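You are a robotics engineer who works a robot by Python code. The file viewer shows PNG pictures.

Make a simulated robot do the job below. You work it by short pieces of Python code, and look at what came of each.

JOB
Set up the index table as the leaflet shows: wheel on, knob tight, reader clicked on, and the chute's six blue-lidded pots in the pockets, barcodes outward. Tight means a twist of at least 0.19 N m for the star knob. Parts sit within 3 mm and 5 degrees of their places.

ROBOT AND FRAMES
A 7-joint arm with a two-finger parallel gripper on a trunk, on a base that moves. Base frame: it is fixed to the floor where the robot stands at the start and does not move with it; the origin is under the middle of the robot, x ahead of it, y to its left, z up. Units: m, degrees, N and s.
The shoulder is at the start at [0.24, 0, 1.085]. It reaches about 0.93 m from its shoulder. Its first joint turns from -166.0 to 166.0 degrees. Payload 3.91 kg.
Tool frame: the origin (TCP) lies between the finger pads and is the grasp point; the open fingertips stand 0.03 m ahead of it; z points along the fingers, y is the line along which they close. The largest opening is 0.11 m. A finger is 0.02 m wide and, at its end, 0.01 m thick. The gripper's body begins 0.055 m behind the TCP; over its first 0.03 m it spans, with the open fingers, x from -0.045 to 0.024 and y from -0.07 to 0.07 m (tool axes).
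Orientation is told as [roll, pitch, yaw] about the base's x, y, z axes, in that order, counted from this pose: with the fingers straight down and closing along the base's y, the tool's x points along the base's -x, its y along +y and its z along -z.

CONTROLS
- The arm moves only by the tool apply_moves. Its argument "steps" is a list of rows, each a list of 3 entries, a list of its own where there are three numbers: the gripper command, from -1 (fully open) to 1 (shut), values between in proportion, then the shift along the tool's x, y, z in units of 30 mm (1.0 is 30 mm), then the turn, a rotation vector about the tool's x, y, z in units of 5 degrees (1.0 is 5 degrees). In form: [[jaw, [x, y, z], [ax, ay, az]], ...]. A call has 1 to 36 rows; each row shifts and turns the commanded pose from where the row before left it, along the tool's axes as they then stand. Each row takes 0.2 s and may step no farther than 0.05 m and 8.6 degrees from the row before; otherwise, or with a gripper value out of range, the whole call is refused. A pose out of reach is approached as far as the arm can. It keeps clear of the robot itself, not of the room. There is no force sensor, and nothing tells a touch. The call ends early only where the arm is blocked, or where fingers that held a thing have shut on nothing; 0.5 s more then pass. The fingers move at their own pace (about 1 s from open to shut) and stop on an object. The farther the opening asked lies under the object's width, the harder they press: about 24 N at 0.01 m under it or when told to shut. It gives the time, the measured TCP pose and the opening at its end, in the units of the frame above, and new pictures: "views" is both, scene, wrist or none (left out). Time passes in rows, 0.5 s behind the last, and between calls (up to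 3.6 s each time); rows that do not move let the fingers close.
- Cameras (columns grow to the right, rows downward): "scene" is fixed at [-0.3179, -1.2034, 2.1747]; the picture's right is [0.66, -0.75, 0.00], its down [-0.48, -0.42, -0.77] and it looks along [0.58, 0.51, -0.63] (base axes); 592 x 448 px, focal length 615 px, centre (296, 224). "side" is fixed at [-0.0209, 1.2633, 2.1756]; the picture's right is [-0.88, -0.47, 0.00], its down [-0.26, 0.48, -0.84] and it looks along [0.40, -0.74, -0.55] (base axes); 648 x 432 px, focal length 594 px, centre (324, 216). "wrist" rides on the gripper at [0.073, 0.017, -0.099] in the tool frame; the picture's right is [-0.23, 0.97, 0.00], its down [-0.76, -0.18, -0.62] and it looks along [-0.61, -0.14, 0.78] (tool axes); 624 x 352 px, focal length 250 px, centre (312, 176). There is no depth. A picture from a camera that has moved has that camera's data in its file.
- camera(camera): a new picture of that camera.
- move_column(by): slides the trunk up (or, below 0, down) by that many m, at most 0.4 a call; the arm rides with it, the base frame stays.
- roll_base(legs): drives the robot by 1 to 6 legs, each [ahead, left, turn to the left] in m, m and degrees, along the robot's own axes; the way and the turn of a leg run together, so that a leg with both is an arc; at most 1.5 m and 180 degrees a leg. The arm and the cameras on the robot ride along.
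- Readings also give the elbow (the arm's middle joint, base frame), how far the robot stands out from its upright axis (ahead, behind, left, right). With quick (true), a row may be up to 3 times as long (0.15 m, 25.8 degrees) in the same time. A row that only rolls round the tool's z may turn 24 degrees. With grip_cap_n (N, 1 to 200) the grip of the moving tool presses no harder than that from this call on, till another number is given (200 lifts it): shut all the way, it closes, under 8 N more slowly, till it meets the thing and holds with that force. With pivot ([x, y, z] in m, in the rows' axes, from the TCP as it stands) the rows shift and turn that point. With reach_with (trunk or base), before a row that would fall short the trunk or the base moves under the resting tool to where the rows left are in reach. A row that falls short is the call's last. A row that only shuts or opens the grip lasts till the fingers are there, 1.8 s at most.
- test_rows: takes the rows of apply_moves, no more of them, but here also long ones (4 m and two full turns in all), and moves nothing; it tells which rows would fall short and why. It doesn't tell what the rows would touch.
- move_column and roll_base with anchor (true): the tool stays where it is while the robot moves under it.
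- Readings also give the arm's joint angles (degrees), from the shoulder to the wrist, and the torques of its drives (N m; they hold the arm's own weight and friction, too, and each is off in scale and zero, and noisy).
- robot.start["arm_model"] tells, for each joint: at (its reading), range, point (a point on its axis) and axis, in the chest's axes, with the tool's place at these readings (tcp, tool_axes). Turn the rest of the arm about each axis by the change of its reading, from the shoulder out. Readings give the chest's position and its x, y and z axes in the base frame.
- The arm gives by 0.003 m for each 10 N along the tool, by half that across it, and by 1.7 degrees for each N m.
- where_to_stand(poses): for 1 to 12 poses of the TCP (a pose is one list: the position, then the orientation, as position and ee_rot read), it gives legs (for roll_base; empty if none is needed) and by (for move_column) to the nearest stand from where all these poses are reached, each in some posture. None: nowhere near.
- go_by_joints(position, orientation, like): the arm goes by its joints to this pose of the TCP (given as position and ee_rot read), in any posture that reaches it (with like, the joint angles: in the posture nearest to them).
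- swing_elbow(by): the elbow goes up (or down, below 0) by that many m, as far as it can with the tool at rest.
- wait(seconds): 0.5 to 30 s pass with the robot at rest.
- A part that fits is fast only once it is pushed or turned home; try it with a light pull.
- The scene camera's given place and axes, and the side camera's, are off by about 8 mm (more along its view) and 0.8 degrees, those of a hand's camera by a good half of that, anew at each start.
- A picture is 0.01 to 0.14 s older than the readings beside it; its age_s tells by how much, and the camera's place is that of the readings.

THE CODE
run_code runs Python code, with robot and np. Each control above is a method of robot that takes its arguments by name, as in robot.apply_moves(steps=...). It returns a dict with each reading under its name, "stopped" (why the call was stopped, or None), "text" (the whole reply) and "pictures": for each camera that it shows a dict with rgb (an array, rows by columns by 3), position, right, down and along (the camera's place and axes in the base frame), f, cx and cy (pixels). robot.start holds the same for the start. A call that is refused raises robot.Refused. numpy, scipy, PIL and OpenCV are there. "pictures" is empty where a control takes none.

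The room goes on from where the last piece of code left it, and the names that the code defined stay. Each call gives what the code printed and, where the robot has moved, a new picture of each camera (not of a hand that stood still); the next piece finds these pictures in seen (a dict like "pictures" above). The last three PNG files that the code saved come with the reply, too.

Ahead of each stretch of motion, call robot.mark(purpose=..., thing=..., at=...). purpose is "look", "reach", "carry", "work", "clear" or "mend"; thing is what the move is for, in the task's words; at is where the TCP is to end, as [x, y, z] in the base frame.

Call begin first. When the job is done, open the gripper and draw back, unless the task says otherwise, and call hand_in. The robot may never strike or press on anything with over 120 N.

Request:
begin()

```text
The code runs in /workdir/runs/start0.
time: 0.0
position: [0.4994, 0.1587, 1.1605]
ee_rot: [0.0, 0.0, 0.0]
opening: 0.1099
joint angles: [-94.3, 103.8, 48.6, 121.2, -126.4, -115.2, -40.5]
joint torques: [0.08, 9.86, -6.0, -6.66, 0.19, 0.23, 0.25]
elbow: [0.2383, 0.345, 1.194]
trunk travel left (down, up): [-0.6, 0.083]
robot x, y, heading: [0.0001, 0.0003, -0.1]
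stands out: [0.551, 0.34, 0.419, 0.34]
chest position: [0.1392, -0.0002, 1.0835]
chest axes: [[1.0, 0.0, 0.0], [0.0, 1.0, 0.0], [0.0, 0.0, 1.0]]
at 0 s; pictures: scene, wrist, side
```

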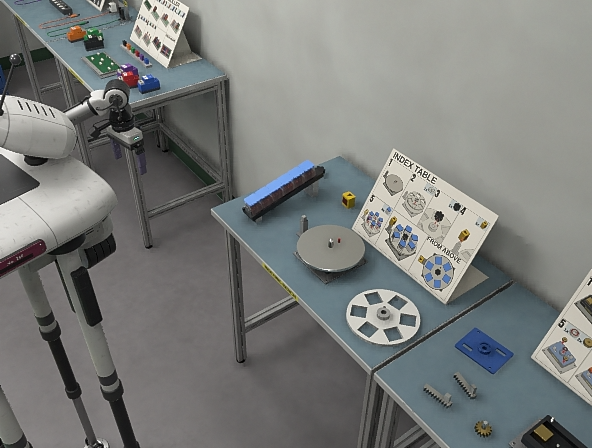

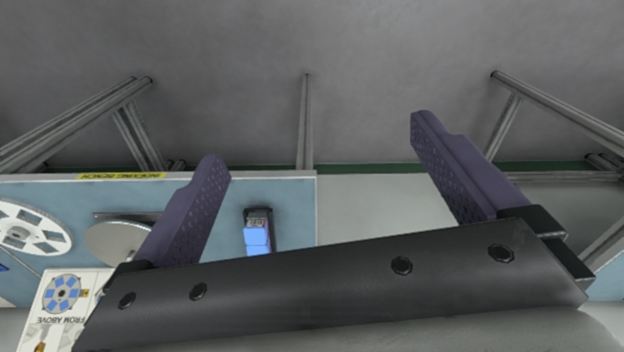

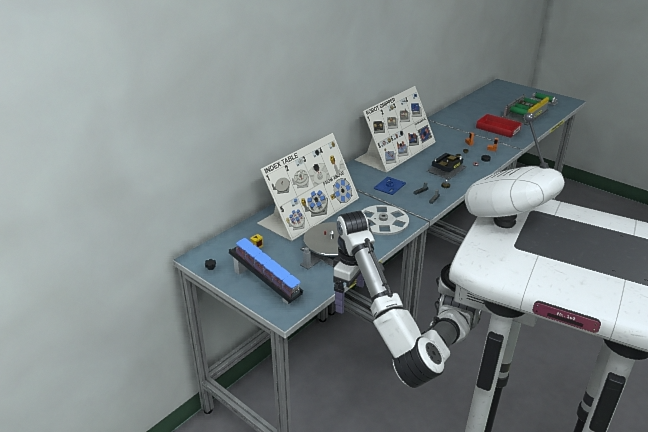

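```python
from PIL import Image
import cv2, json
print(robot.start.keys())
print(robot.start['arm_model'])
P0=robot.start['pictures']
for k,v in P0.items():
    print(k,{a:b for a,b in v.items() if a!='rgb'})
def crop(p,box,s,name):
    rgb=p['rgb'] if isinstance(p,dict) else p
    im=Image.fromarray(np.array(rgb).astype(np.uint8)).crop(box)
    im=im.resize((int(im.width*s),int(im.height*s)),Image.LANCZOS)
    im.save(name)
crop(P0['scene'],(340,135,510,315),6,'a.png')
crop(P0['scene'],(200,140,440,360),5,'b.png')
crop(P0['side'],(170,120,430,340),5,'c.png')
```

```text
dict_keys(['stopped', 'text', 'time', 'position', 'ee_rot', 'opening', 'joint angles', 'joint torques', 'elbow', 'trunk travel left (down, up)', 'robot x, y, heading', 'stands out', 'chest position', 'chest axes', 'pictures', 'arm_model'])
{'at': [-94.34, 103.81, 48.57, 121.23, -126.41, -115.17, -40.52], 'range': [[-164.0, 164.0], [-66.0, 124.0], [-147.0, 147.0], [2.0, 147.0], [-164.0, 164.0], [-115.0, 115.0], [-172.0, 172.0]], 'point': [[0.1, 0.0, 0.1], [0.1, 0.0, 0.0], [0.0921, 0.1046, 0.0258], [0.1003, 0.345, 0.1086], [0.1912, 0.3047, 0.1766], [0.3596, 0.1607, 0.2808], [0.3596, 0.1606, 0.2108]], 'axis': [[0.0, 0.0, -1.0], [0.9971, 0.0757, 0.0], [-0.0735, 0.9683, 0.2387], [0.6462, 0.2285, -0.7281], [0.6876, -0.5882, 0.4257], [-0.65, -0.76, -0.0002], [0.0005, -0.0002, -1.0]], 'slides': [False, False, False, False, False, False, False], 'tcp': [0.3597, 0.1606, 0.0758], 'tool_axes': [[-1.0, 0.0004, -0.0005], [0.0004, 1.0, -0.0002], [0.0005, -0.0002, -1.0]]}
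scene {'position': array([-0.3179, -1.2034,  2.1747]), 'right': array([ 0.6582, -0.7529,  0.    ]), 'down': array([-0.4774, -0.4173, -0.7733]), 'along': array([ 0.5822,  0.509 , -0.6341]), 'f': 615.4, 'cx': 296.0, 'cy': 224.0, 'age_s': 0.095}
wrist {'position': array([0.425 , 0.1788, 1.2585]), 'right': array([ 2.279e-01,  9.737e-01, -1.000e-04]), 'down': array([ 0.7605, -0.178 ,  0.6244]), 'along': array([ 0.6079, -0.1423, -0.7811]), 'f': 250.2, 'cx': 312.0, 'cy': 176.0, 'age_s': 0.123}
side {'position': array([-0.0209,  1.2633,  2.1756]), 'right': array([-0.8802, -0.4747,  0.    ]), 'down': array([-0.26  ,  0.4821, -0.8366]), 'along': array([ 0.3971, -0.7364, -0.5477]), 'f': 593.5, 'cx': 324.0, 'cy': 216.0, 'age_s': 0.113}
at 0 s; pictures: a.png, b.png, c.png
```

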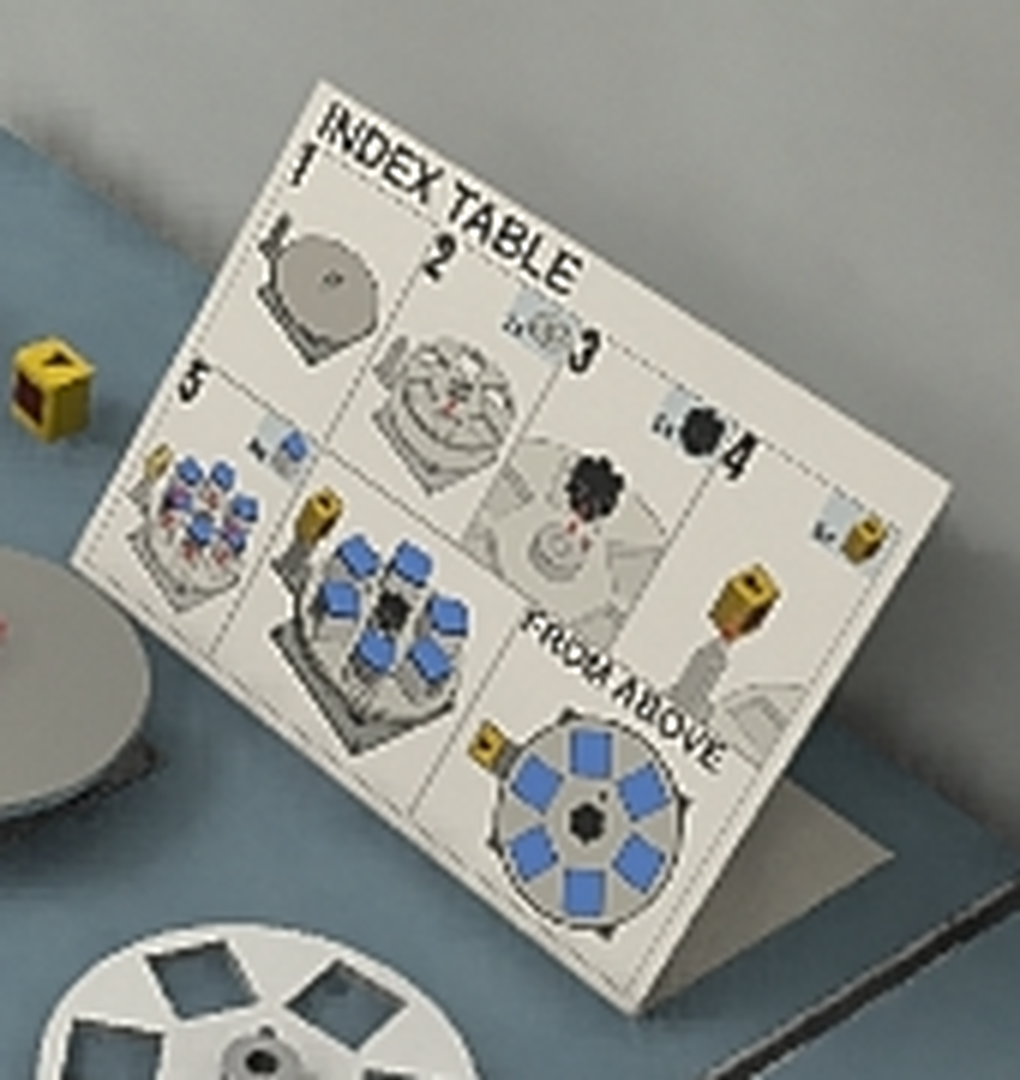

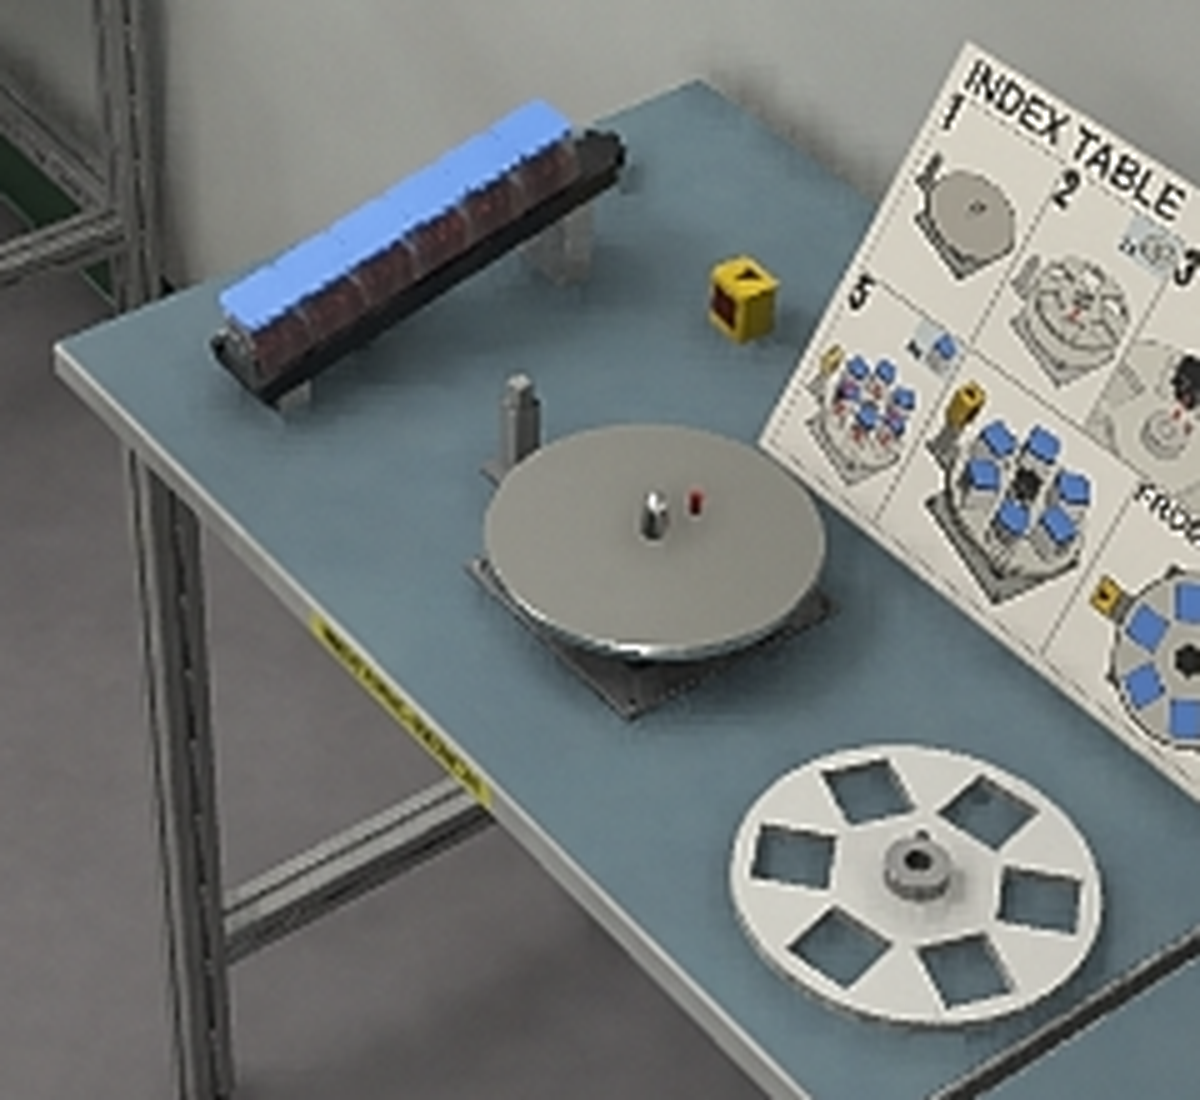

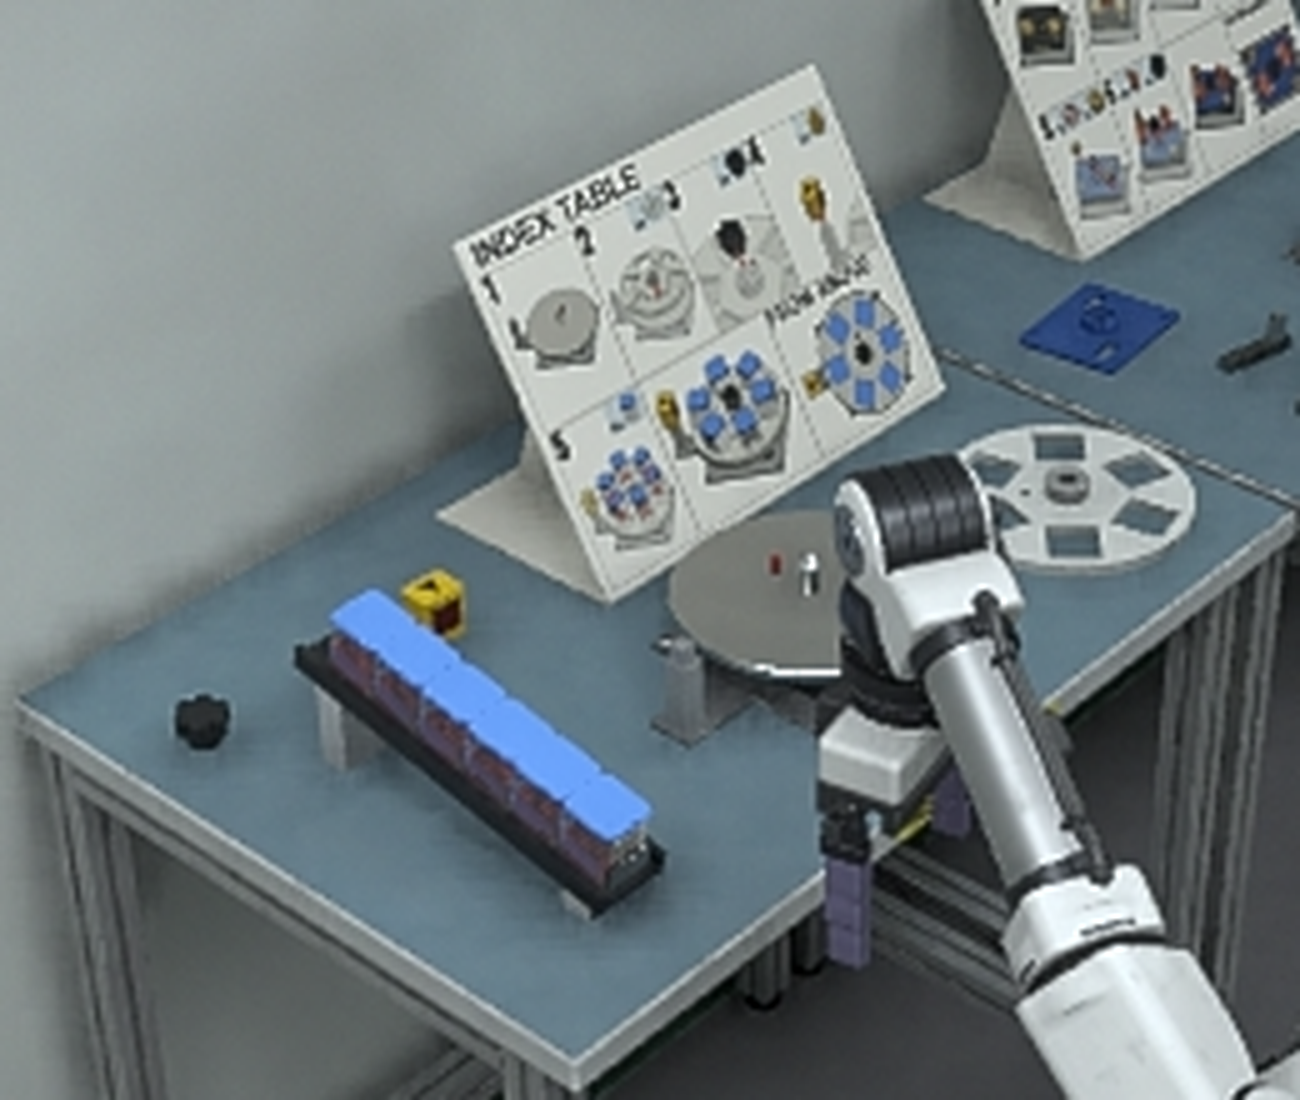

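```python
from PIL import ImageDraw
from scipy.spatial.transform import Rotation as Rot
from scipy.optimize import least_squares
np.set_printoptions(precision=4,suppress=True,linewidth=160)
def zoom(p,box,s,name=None,step=10,marks=None,gain=1.0,gamma=1.0):
    rgb=p['rgb'] if isinstance(p,dict) else p
    a=np.array(rgb).astype(float)
    a=np.clip(255*(a*gain/255)**gamma,0,255)
    im=Image.fromarray(a.astype(np.uint8)).crop(box)
    im=im.resize((int(im.width*s),int(im.height*s)),Image.BICUBIC)
    d=ImageDraw.Draw(im)
    # continuous coordinates: pixel i covers [i,i+1)
    if step:
        for x in range((box[0]//step+1)*step,box[2],step):
            X=(x-box[0])*s; d.line([(X,0),(X,8)],fill=(255,255,0)); d.text((X+2,8),str(x),fill=(255,255,0))
            for y in range((box[1]//step+1)*step,box[3],step):
                Y=(y-box[1])*s; d.point([(X,Y),(X+1,Y),(X-1,Y),(X,Y+1),(X,Y-1)],fill=(255,255,0))
        for y in range((box[1]//step+1)*step,box[3],step):
            Y=(y-box[1])*s; d.line([(0,Y),(8,Y)],fill=(255,255,0)); d.text((10,Y-5),str(y),fill=(255,255,0))
    if marks is not None:
        for m in marks:
            m=np.atleast_2d(m)
            pts=[((u-box[0])*s,(v-box[1])*s) for u,v in m]
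            if len(pts)==1:
                X,Y=pts[0]; d.line([(X-4,Y),(X+4,Y)],fill=(255,0,255)); d.line([(X,Y-4),(X,Y+4)],fill=(255,0,255))
            else: d.line(pts,fill=(0,255,0))
    if name: im.save(name)
    return im
def ray(p,u,v):
    d=np.array(p['along'])+np.array(p['right'])*(u-p['cx'])/p['f']+np.array(p['down'])*(v-p['cy'])/p['f']
    return np.array(p['position']),d/np.linalg.norm(d)
def proj(p,X):
    X=np.array(X,float); d=X-np.array(p['position'])
    z=d@np.array(p['along'])
    return np.stack([p['cx']+p['f']*(d@np.array(p['right']))/z,p['cy']+p['f']*(d@np.array(p['down']))/z],-1)
def onz(p,u,v,z):
    o,d=ray(p,u,v); return o+d*(z-o[2])/d[2]
def tri(obs):
    A=np.zeros((3,3));b=np.zeros(3)
    for p,u,v in obs:
        o,d=ray(p,u,v);M=np.eye(3)-np.outer(d,d);A+=M;b+=M@o
    X=np.linalg.solve(A,b)
    return X,[np.round(proj(p,X)-[u,v],2) for p,u,v in obs]
def avgcam(c,n=8):
    ps=[robot.camera(camera=c)['pictures'][c] for i in range(n)]
    p=dict(ps[-1]); st=np.array([q['rgb'] for q in ps],float)
    p['rgb']=st.mean(0); print(c,'noise',st.std(0).mean())
    return p
S0=avgcam('scene');D0=avgcam('side');W0=avgcam('wrist')
print(robot.camera(camera='wrist')['text'])
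zoom(S0,(280,200,430,355),8,'a.png')
zoom(D0,(195,195,415,315),6,'b.png')
zoom(W0,(0,160,330,352),4,'c.png',step=20)
```

```text
scene noise 0.6903429415198754
side noise 0.6952965624653237
wrist noise 3.547234600930119
taken
at 0 s; pictures: a.png, b.png, c.png
```

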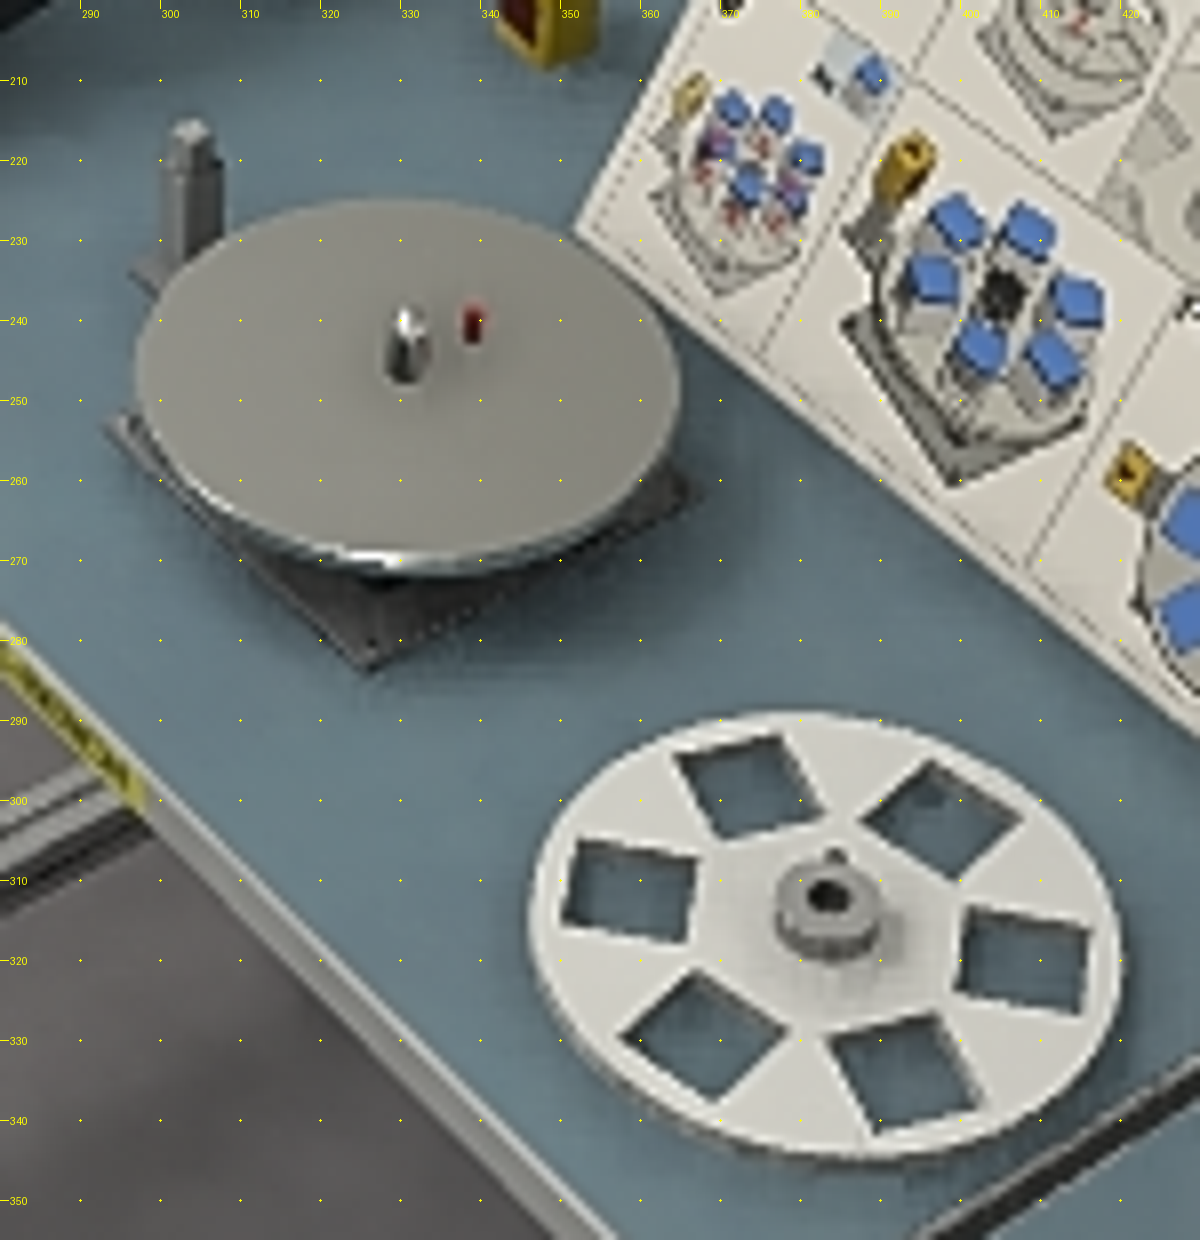

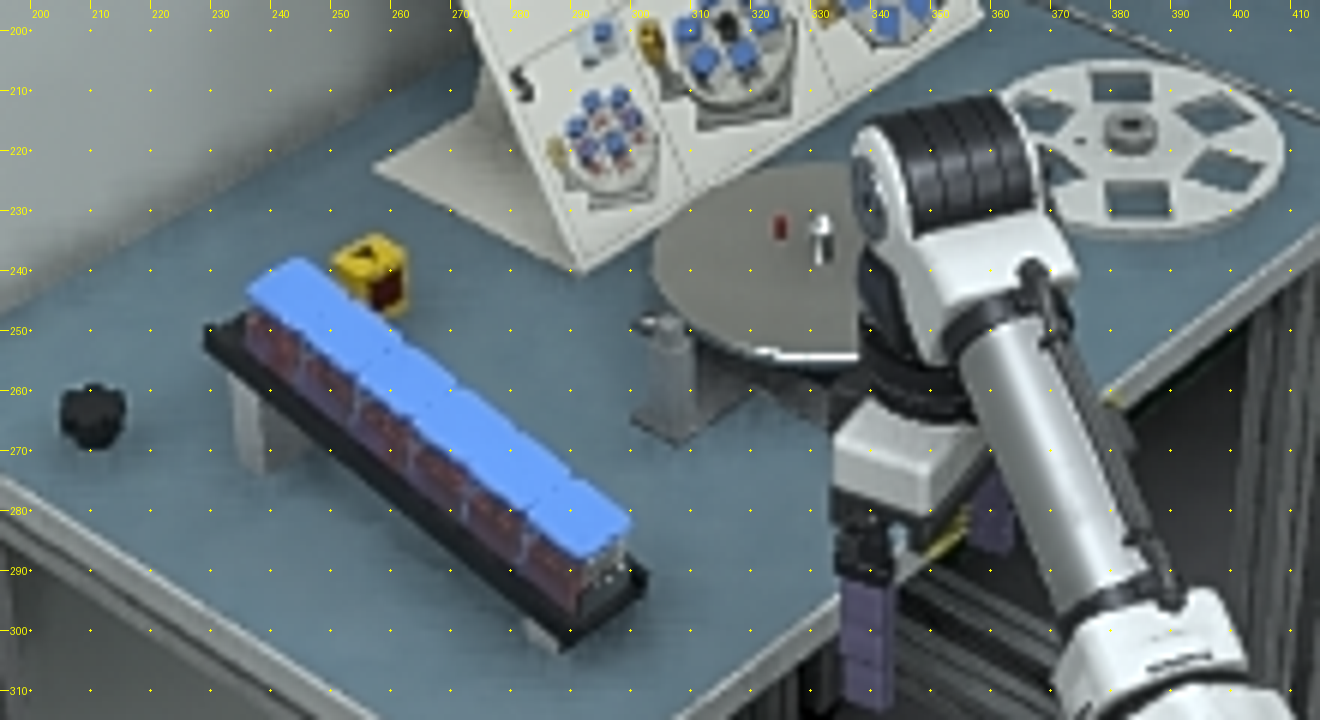

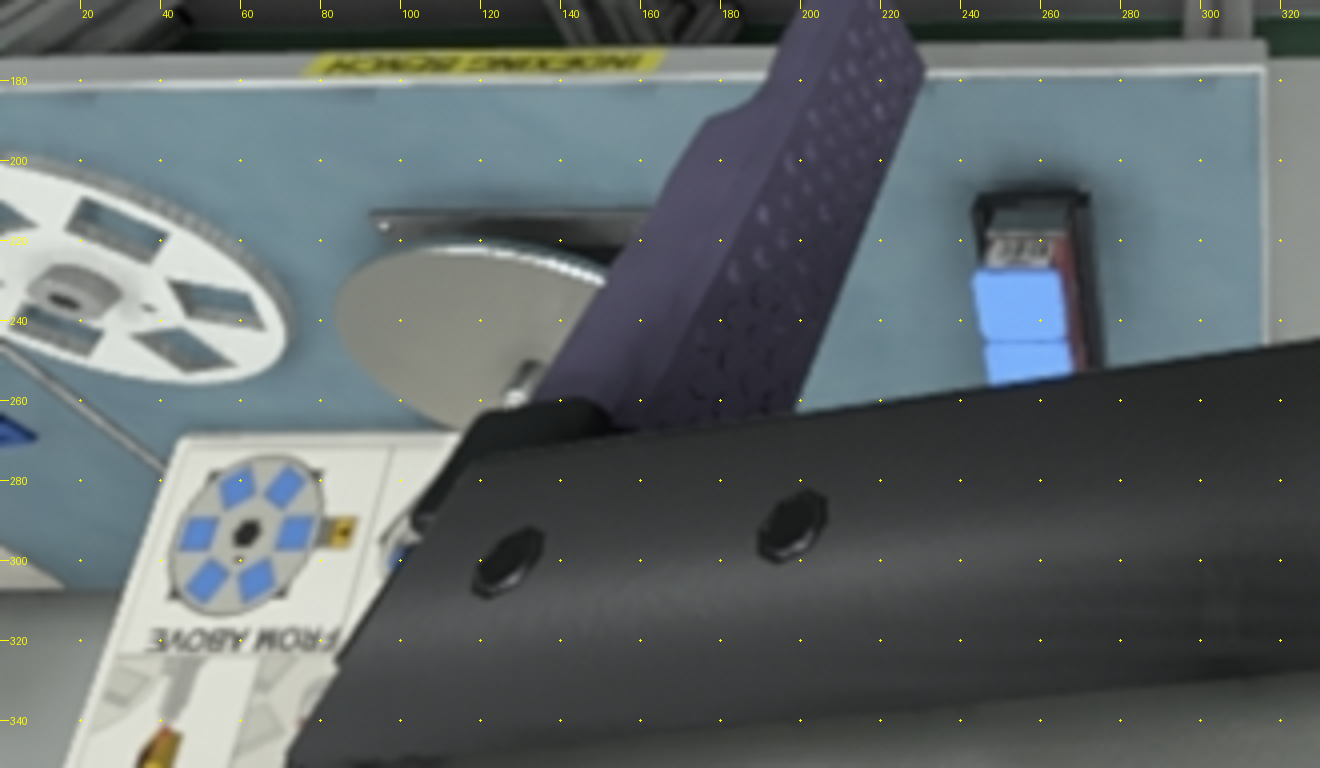

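```python
pts={
'tblFL':[(S0,211.3,209.3),(D0,285.5,333),(W0,315.5,177)],
'tblBL':[(S0,339.5,156),(D0,173.8,260)],
'hubtop':[(S0,383.5,312),(D0,383.5,215.7),(W0,15.5,235)],
'pinhole':[(S0,384.5,307),(D0,375,218.3),(W0,37,237)],
'spindletop':[(S0,330.8,239.3),(D0,332,231.3),(W0,128.5,260)],
'spindlebase':[(S0,330.7,246.3),(D0,332,238)],
'pintop':[(S0,339,238.7),(D0,325,231.2)],
'pinbase':[(S0,339,242.3),(D0,325,234.5)],
'posttop':[(S0,304,216.3),(D0,307,249)],
'readertop':[(S0,348.7,195.2),(D0,256.7,237.5)],
'lidFL':[(S0,244,199.6),(D0,292,287.5),(W0,264.5,228)],
'lidFR':[(S0,250.5,206),(D0,300,281.5),(W0,243.5,228)],
'lidBL':[(S0,307.5,159.5),(D0,236,243.5)],
'leafBL':[(S0,351.7,228.7),(D0,292,240.3)],
'leafBR':[(S0,445.7,304),(D0,359,198),(W0,45,268.5)],
'leafTL':[(S0,393.3,148.3),(D0,260.7,168.6)],
'leafTR':[(S0,498.7,215.7),(D0,332.8,132.8)],
}
for k,v in pts.items():
    X,r=tri(v); print(k,X,r, tri(v[:2])[0])
zoom(D0,(195,225,315,315),10,'a.png')
zoom(S0,(235,150,365,240),10,'b.png')
```

```text
tblFL [0.741  0.1188 0.8568] [array([-1.75,  3.66]), array([-1.96, -4.68]), array([ 3.14, -0.92])] [0.7416 0.124  0.8557]
tblBL [ 1.2988 -0.0047  0.8554] [array([-1.85,  3.1 ]), array([-2.11, -3.17])] [ 1.2988 -0.0047  0.8554]
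hubtop [ 0.7265 -0.6092  0.8804] [array([-2.18,  2.4 ]), array([-2.02, -3.05]), array([ 0.67, -2.48])] [ 0.7256 -0.6089  0.877 ]
pinhole [ 0.756  -0.594   0.8669] [array([-2.02,  2.22]), array([-1.93, -2.91]), array([ 0.51, -2.33])] [ 0.7551 -0.5938  0.8636]
spindletop [ 0.8197 -0.3413  0.9339] [array([-2.32,  3.18]), array([-2.1 , -2.67]), array([-0.1 , -0.22])] [ 0.8195 -0.3414  0.9337]
spindlebase [ 0.8199 -0.3413  0.904 ] [array([-2.49,  3.43]), array([-2.19, -2.77])] [ 0.8199 -0.3413  0.904 ]
pintop [ 0.8525 -0.3484  0.9189] [array([-2.26,  3.19]), array([-1.97, -2.58])] [ 0.8525 -0.3484  0.9189]
pinbase [ 0.8529 -0.3488  0.9037] [array([-2.31,  3.23]), array([-2.02, -2.62])] [ 0.8529 -0.3488  0.9037]
posttop [ 0.8499 -0.2055  0.9321] [array([-2.6 ,  3.66]), array([-2.48, -3.22])] [ 0.8499 -0.2055  0.9321]
readertop [ 1.0736 -0.2186  0.8982] [array([-2.09,  3.23]), array([-2.02, -2.91])] [ 1.0736 -0.2186  0.8982]
lidFL [0.7859 0.0003 0.9335] [array([-2.17,  3.47]), array([-1.99, -3.73]), array([ 1.58, -0.15])] [0.7869 0.0026 0.9327]
lidFR [ 0.7771 -0.0395  0.933 ] [array([-1.95,  3.28]), array([-1.47, -3.63]), array([ 2.23, -0.2 ])] [ 0.7788 -0.0364  0.9316]
lidBL [ 1.0442 -0.055   0.9864] [array([-2.29,  3.68]), array([-2.46, -3.59])] [ 1.0442 -0.055   0.9864]
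leafBL [ 0.9749 -0.3092  0.8607] [array([-2.13,  3.09]), array([-1.93, -2.62])] [ 0.9749 -0.3092  0.8607]
leafBR [ 0.8865 -0.7175  0.8592] [array([-2.32,  2.7 ]), array([-1.91, -2.93]), array([ 0.27, -1.74])] [ 0.8858 -0.7178  0.8564]
leafTL [ 1.1222 -0.3449  1.118 ] [array([-1.92,  3.4 ]), array([-1.66, -2.84])] [ 1.1222 -0.3449  1.118 ]
leafTR [ 1.0315 -0.7532  1.115 ] [array([-2.3,  3.7]), array([-1.41, -2.47])] [ 1.0315 -0.7532  1.115 ]
at 0 s; pictures: a.png, b.png
```

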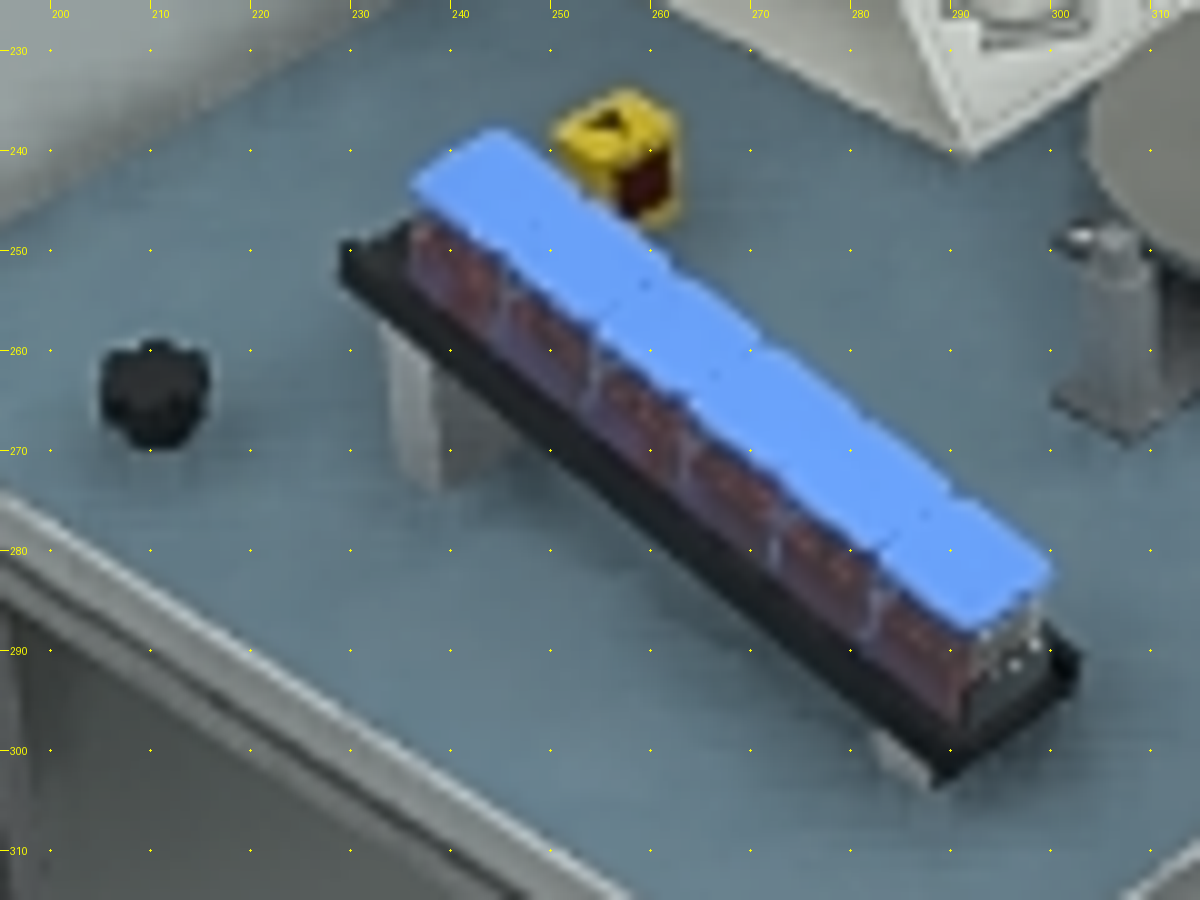

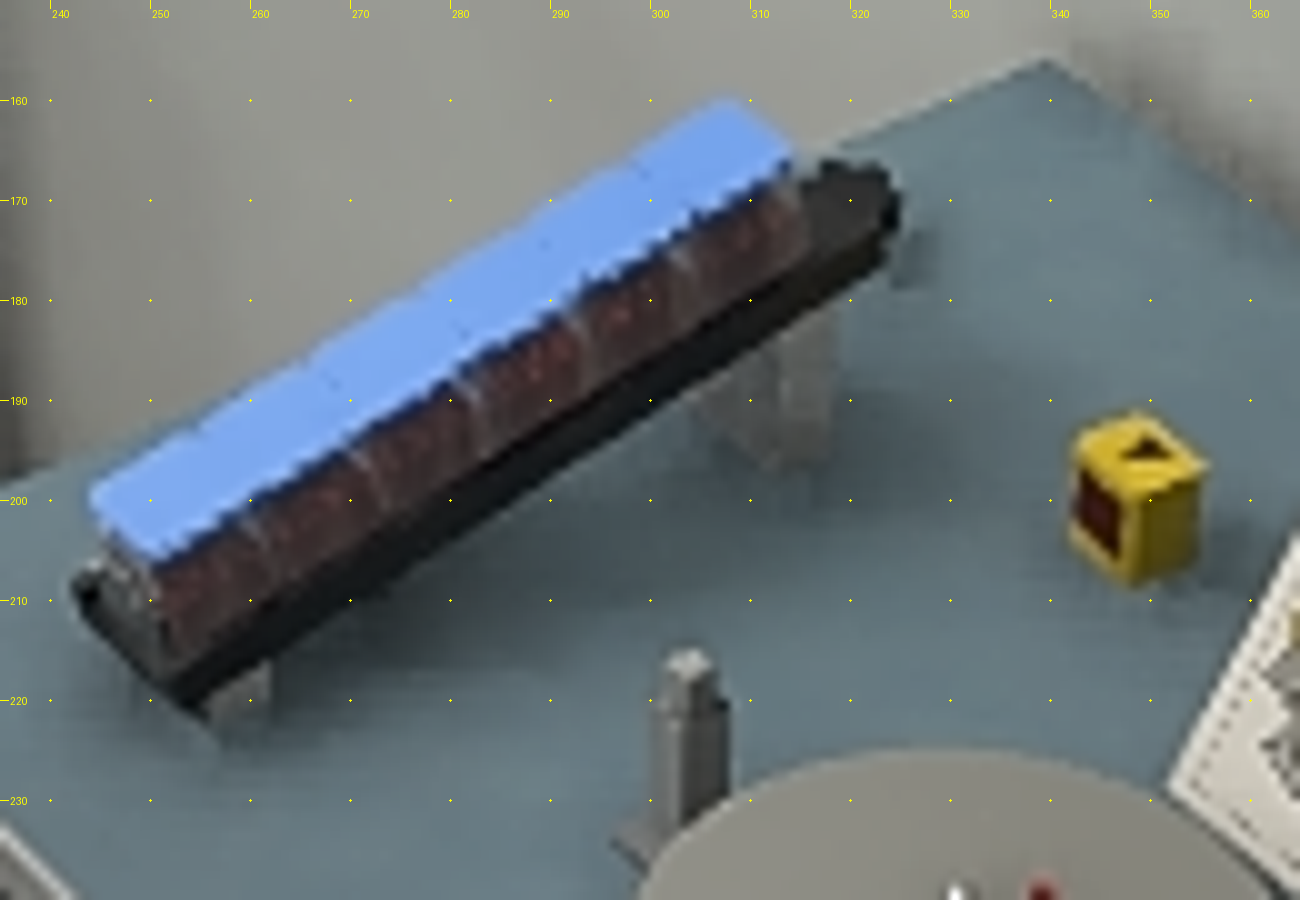

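```python
print('knob',onz(D0,210.5,262.7,0.882))
AM=robot.start['arm_model']
R0=np.diag([-1.,1,-1])
def Rof(e): return Rot.from_euler('xyz',e,degrees=True).as_matrix()@R0
def eof(R): return Rot.from_matrix(R@R0.T).as_euler('xyz',degrees=True)
def fk(q):
    T=np.eye(4);pts=[]
    for i in range(7):
        p=np.array(AM['point'][i]);a=np.array(AM['axis'][i]);a=a/np.linalg.norm(a)
        pts.append(T[:3,:3]@p+T[:3,3])
        R=Rot.from_rotvec(a*np.radians(q[i]-AM['at'][i])).as_matrix()
        M=np.eye(4);M[:3,:3]=R;M[:3,3]=p-R@p;T=T@M
    return T[:3,:3]@np.array(AM['tcp'])+T[:3,3],T[:3,:3]@np.array(AM['tool_axes']).T,np.array(pts)
print(fk([0]*7))
poses=[[0.726,-0.609,0.895,0,0,-13],[0.82,-0.341,0.98,0,0,-52],[1.17,0.02,0.89,0,0,-13],[1.074,-0.219,0.90,0,0,-13],[0.85,-0.205,1.0,0,0,77],[0.80,-0.02,0.94,0,-12,-13],[0.79,-0.02,1.0,0,-12,-13]]
print(robot.where_to_stand(poses=poses)['text'])
zoom(D0,(330,100,648,432),3.5,'a.png',step=20)
zoom(S0,(0,50,260,448),3,'b.png',step=20)
```

```text
knob [ 1.1281 -0.018   0.882 ]
(array([ 0.0999, -0.0001, -0.925 ]), array([[-1.    ,  0.0001,  0.0001],
       [ 0.0001,  1.    , -0.    ],
       [-0.0001, -0.    , -1.    ]]), array([[ 0.1   ,  0.    ,  0.1   ],
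       [ 0.1   ,  0.    ,  0.    ],
       [ 0.1   , -0.    , -0.108 ],
       [ 0.1352,  0.    , -0.36  ],
       [ 0.0999, -0.    , -0.4751],
       [ 0.0998,  0.    , -0.72  ],
       [ 0.0999, -0.0001, -0.79  ]]))
legs: [[0.3, -0.075, 0.0]]
by: -0.1
at 0 s; pictures: scene, wrist, side, a.png, b.png
```

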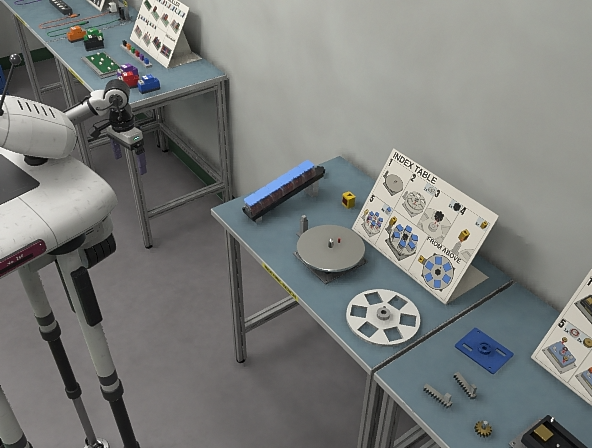

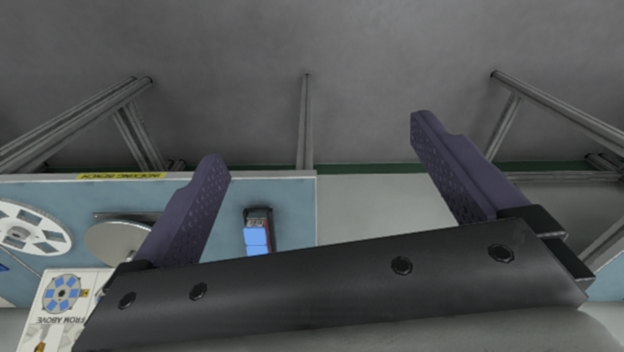

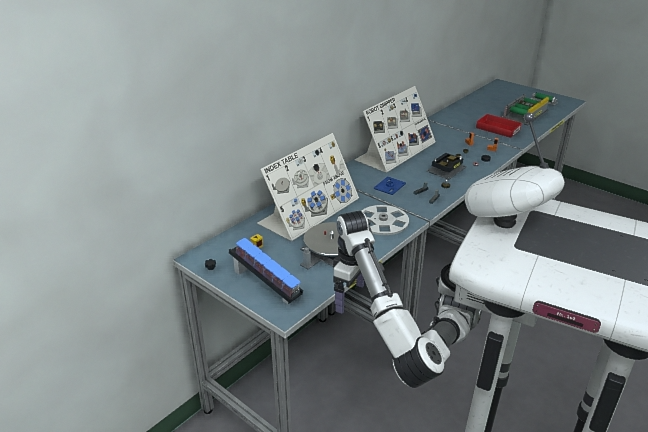

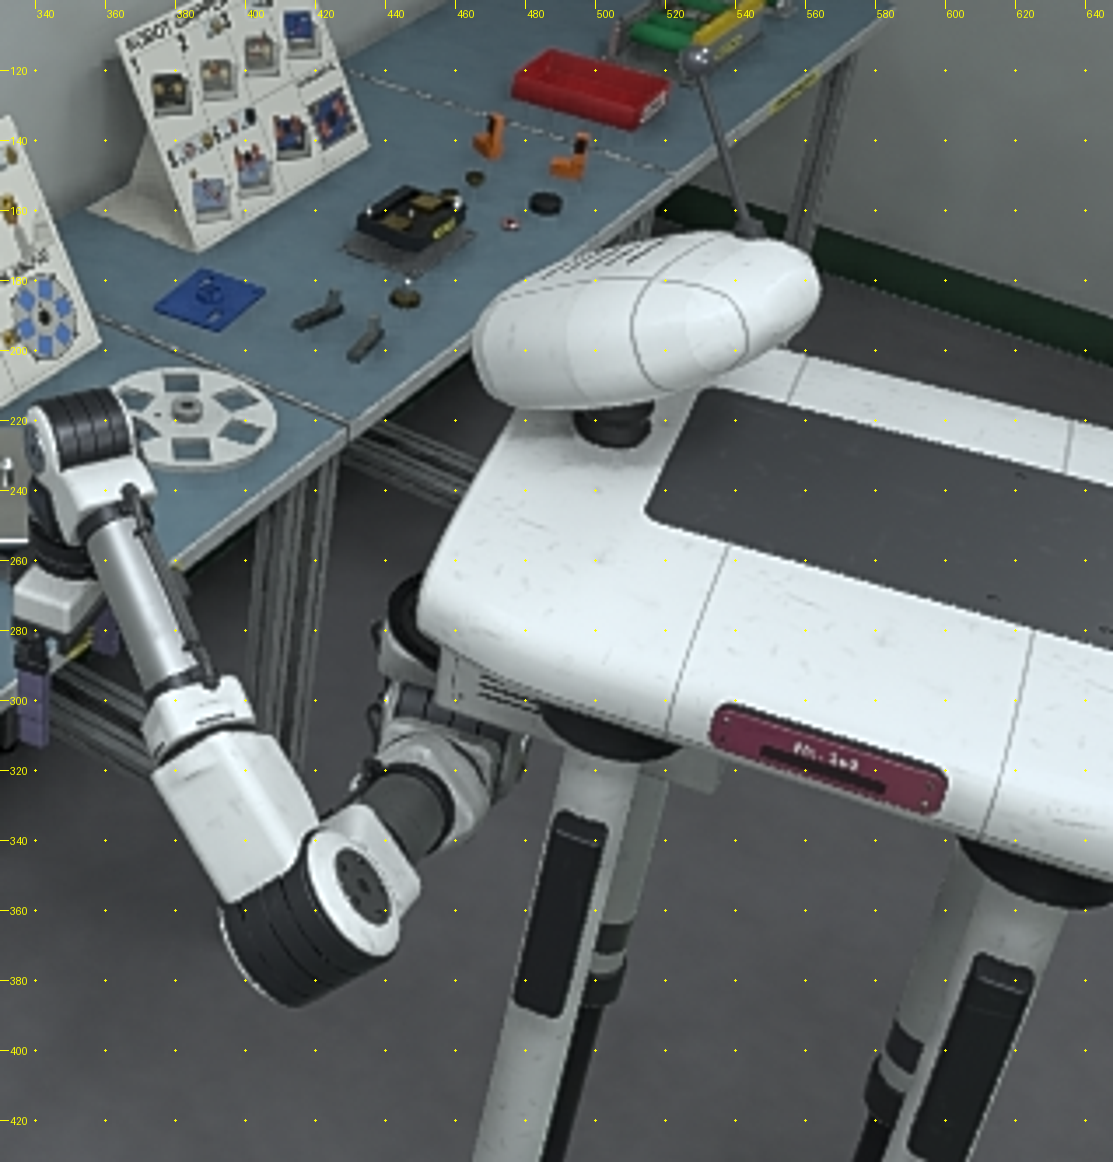

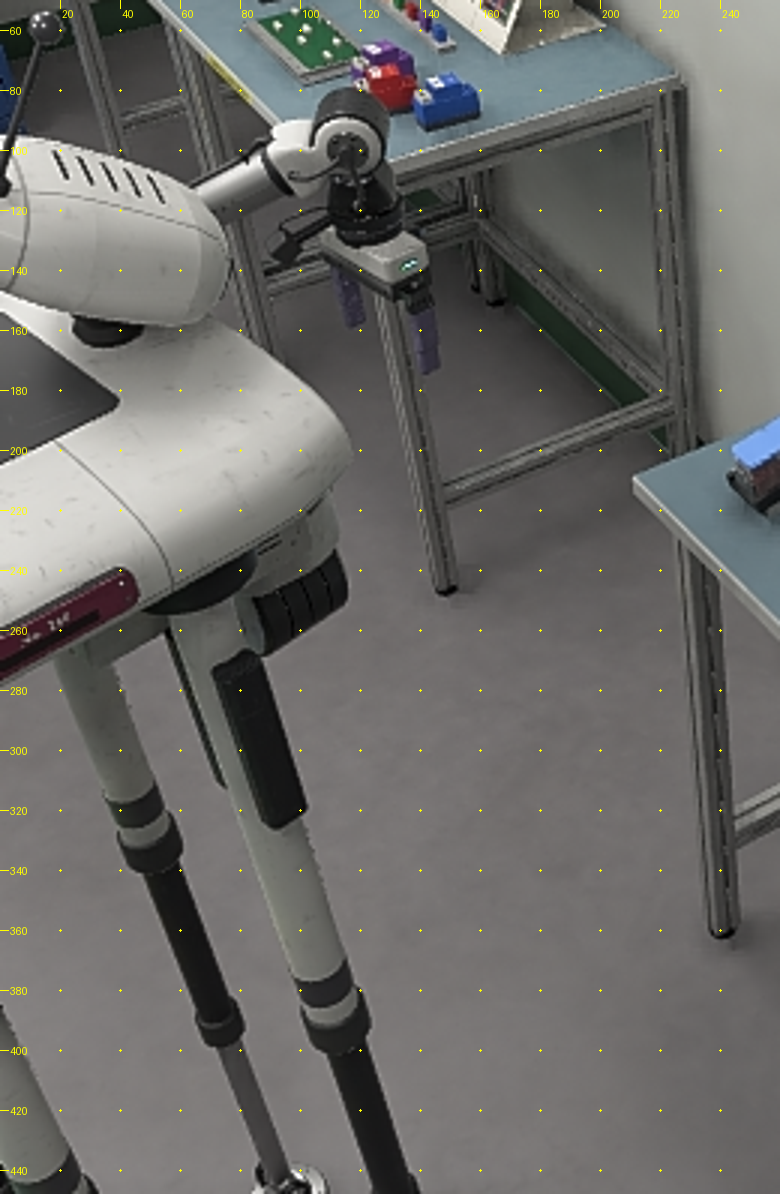

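```python
LOG=[]
def show(r):
    for k in ['stopped','time','position','ee_rot','opening','joint angles','joint torques','elbow','chest position','robot x, y, heading']:
        print(k,':',r.get(k))
robot.mark(purpose='reach',thing='wheel',at=[0.772,-0.031,1.16])
r=robot.roll_base(legs=[[0.256,-0.049,-12.7]])
print(r['text'])
W1=avgcam('wrist',12);S1=avgcam('scene',3);D1=avgcam('side',3)
print({a:b for a,b in W1.items() if a!='rgb'})
r1=r
zoom(W1,(0,0,624,352),2.5,'a.png',step=20)
```

```text
time: 2.2
position: [0.771, -0.0332, 1.1596]
ee_rot: [0.0, 0.0, -13.0]
opening: 0.1099
joint angles: [-94.3, 103.8, 48.6, 121.2, -126.4, -115.2, -40.5]
joint torques: [0.47, 9.96, -6.48, -6.26, 0.18, 0.27, 0.25]
elbow: [0.5582, 0.2085, 1.1946]
trunk travel left (down, up): [-0.6, 0.083]
robot x, y, heading: [0.2499, -0.0785, -12.9]
stands out: [0.552, 0.34, 0.419, 0.34]
chest position: [0.3835, -0.11, 1.0831]
chest axes: [[0.9746, -0.2241, -0.0003], [0.2241, 0.9746, 0.0], [0.0003, -0.0001, 1.0]]
wrist noise 6.054879095270827
scene noise 0.5372808075460714
side noise 0.5417516374901347
{'position': array([0.7023, 0.0014, 1.2591]), 'right': array([0.439 , 0.8985, 0.0011]), 'down': array([ 0.7018, -0.3437,  0.624 ]), 'along': array([ 0.561 , -0.2731, -0.7814]), 'f': 250.2, 'cx': 312.0, 'cy': 176.0, 'age_s': 0.121}
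at 2 s; pictures: scene, wrist, side, a.png
```

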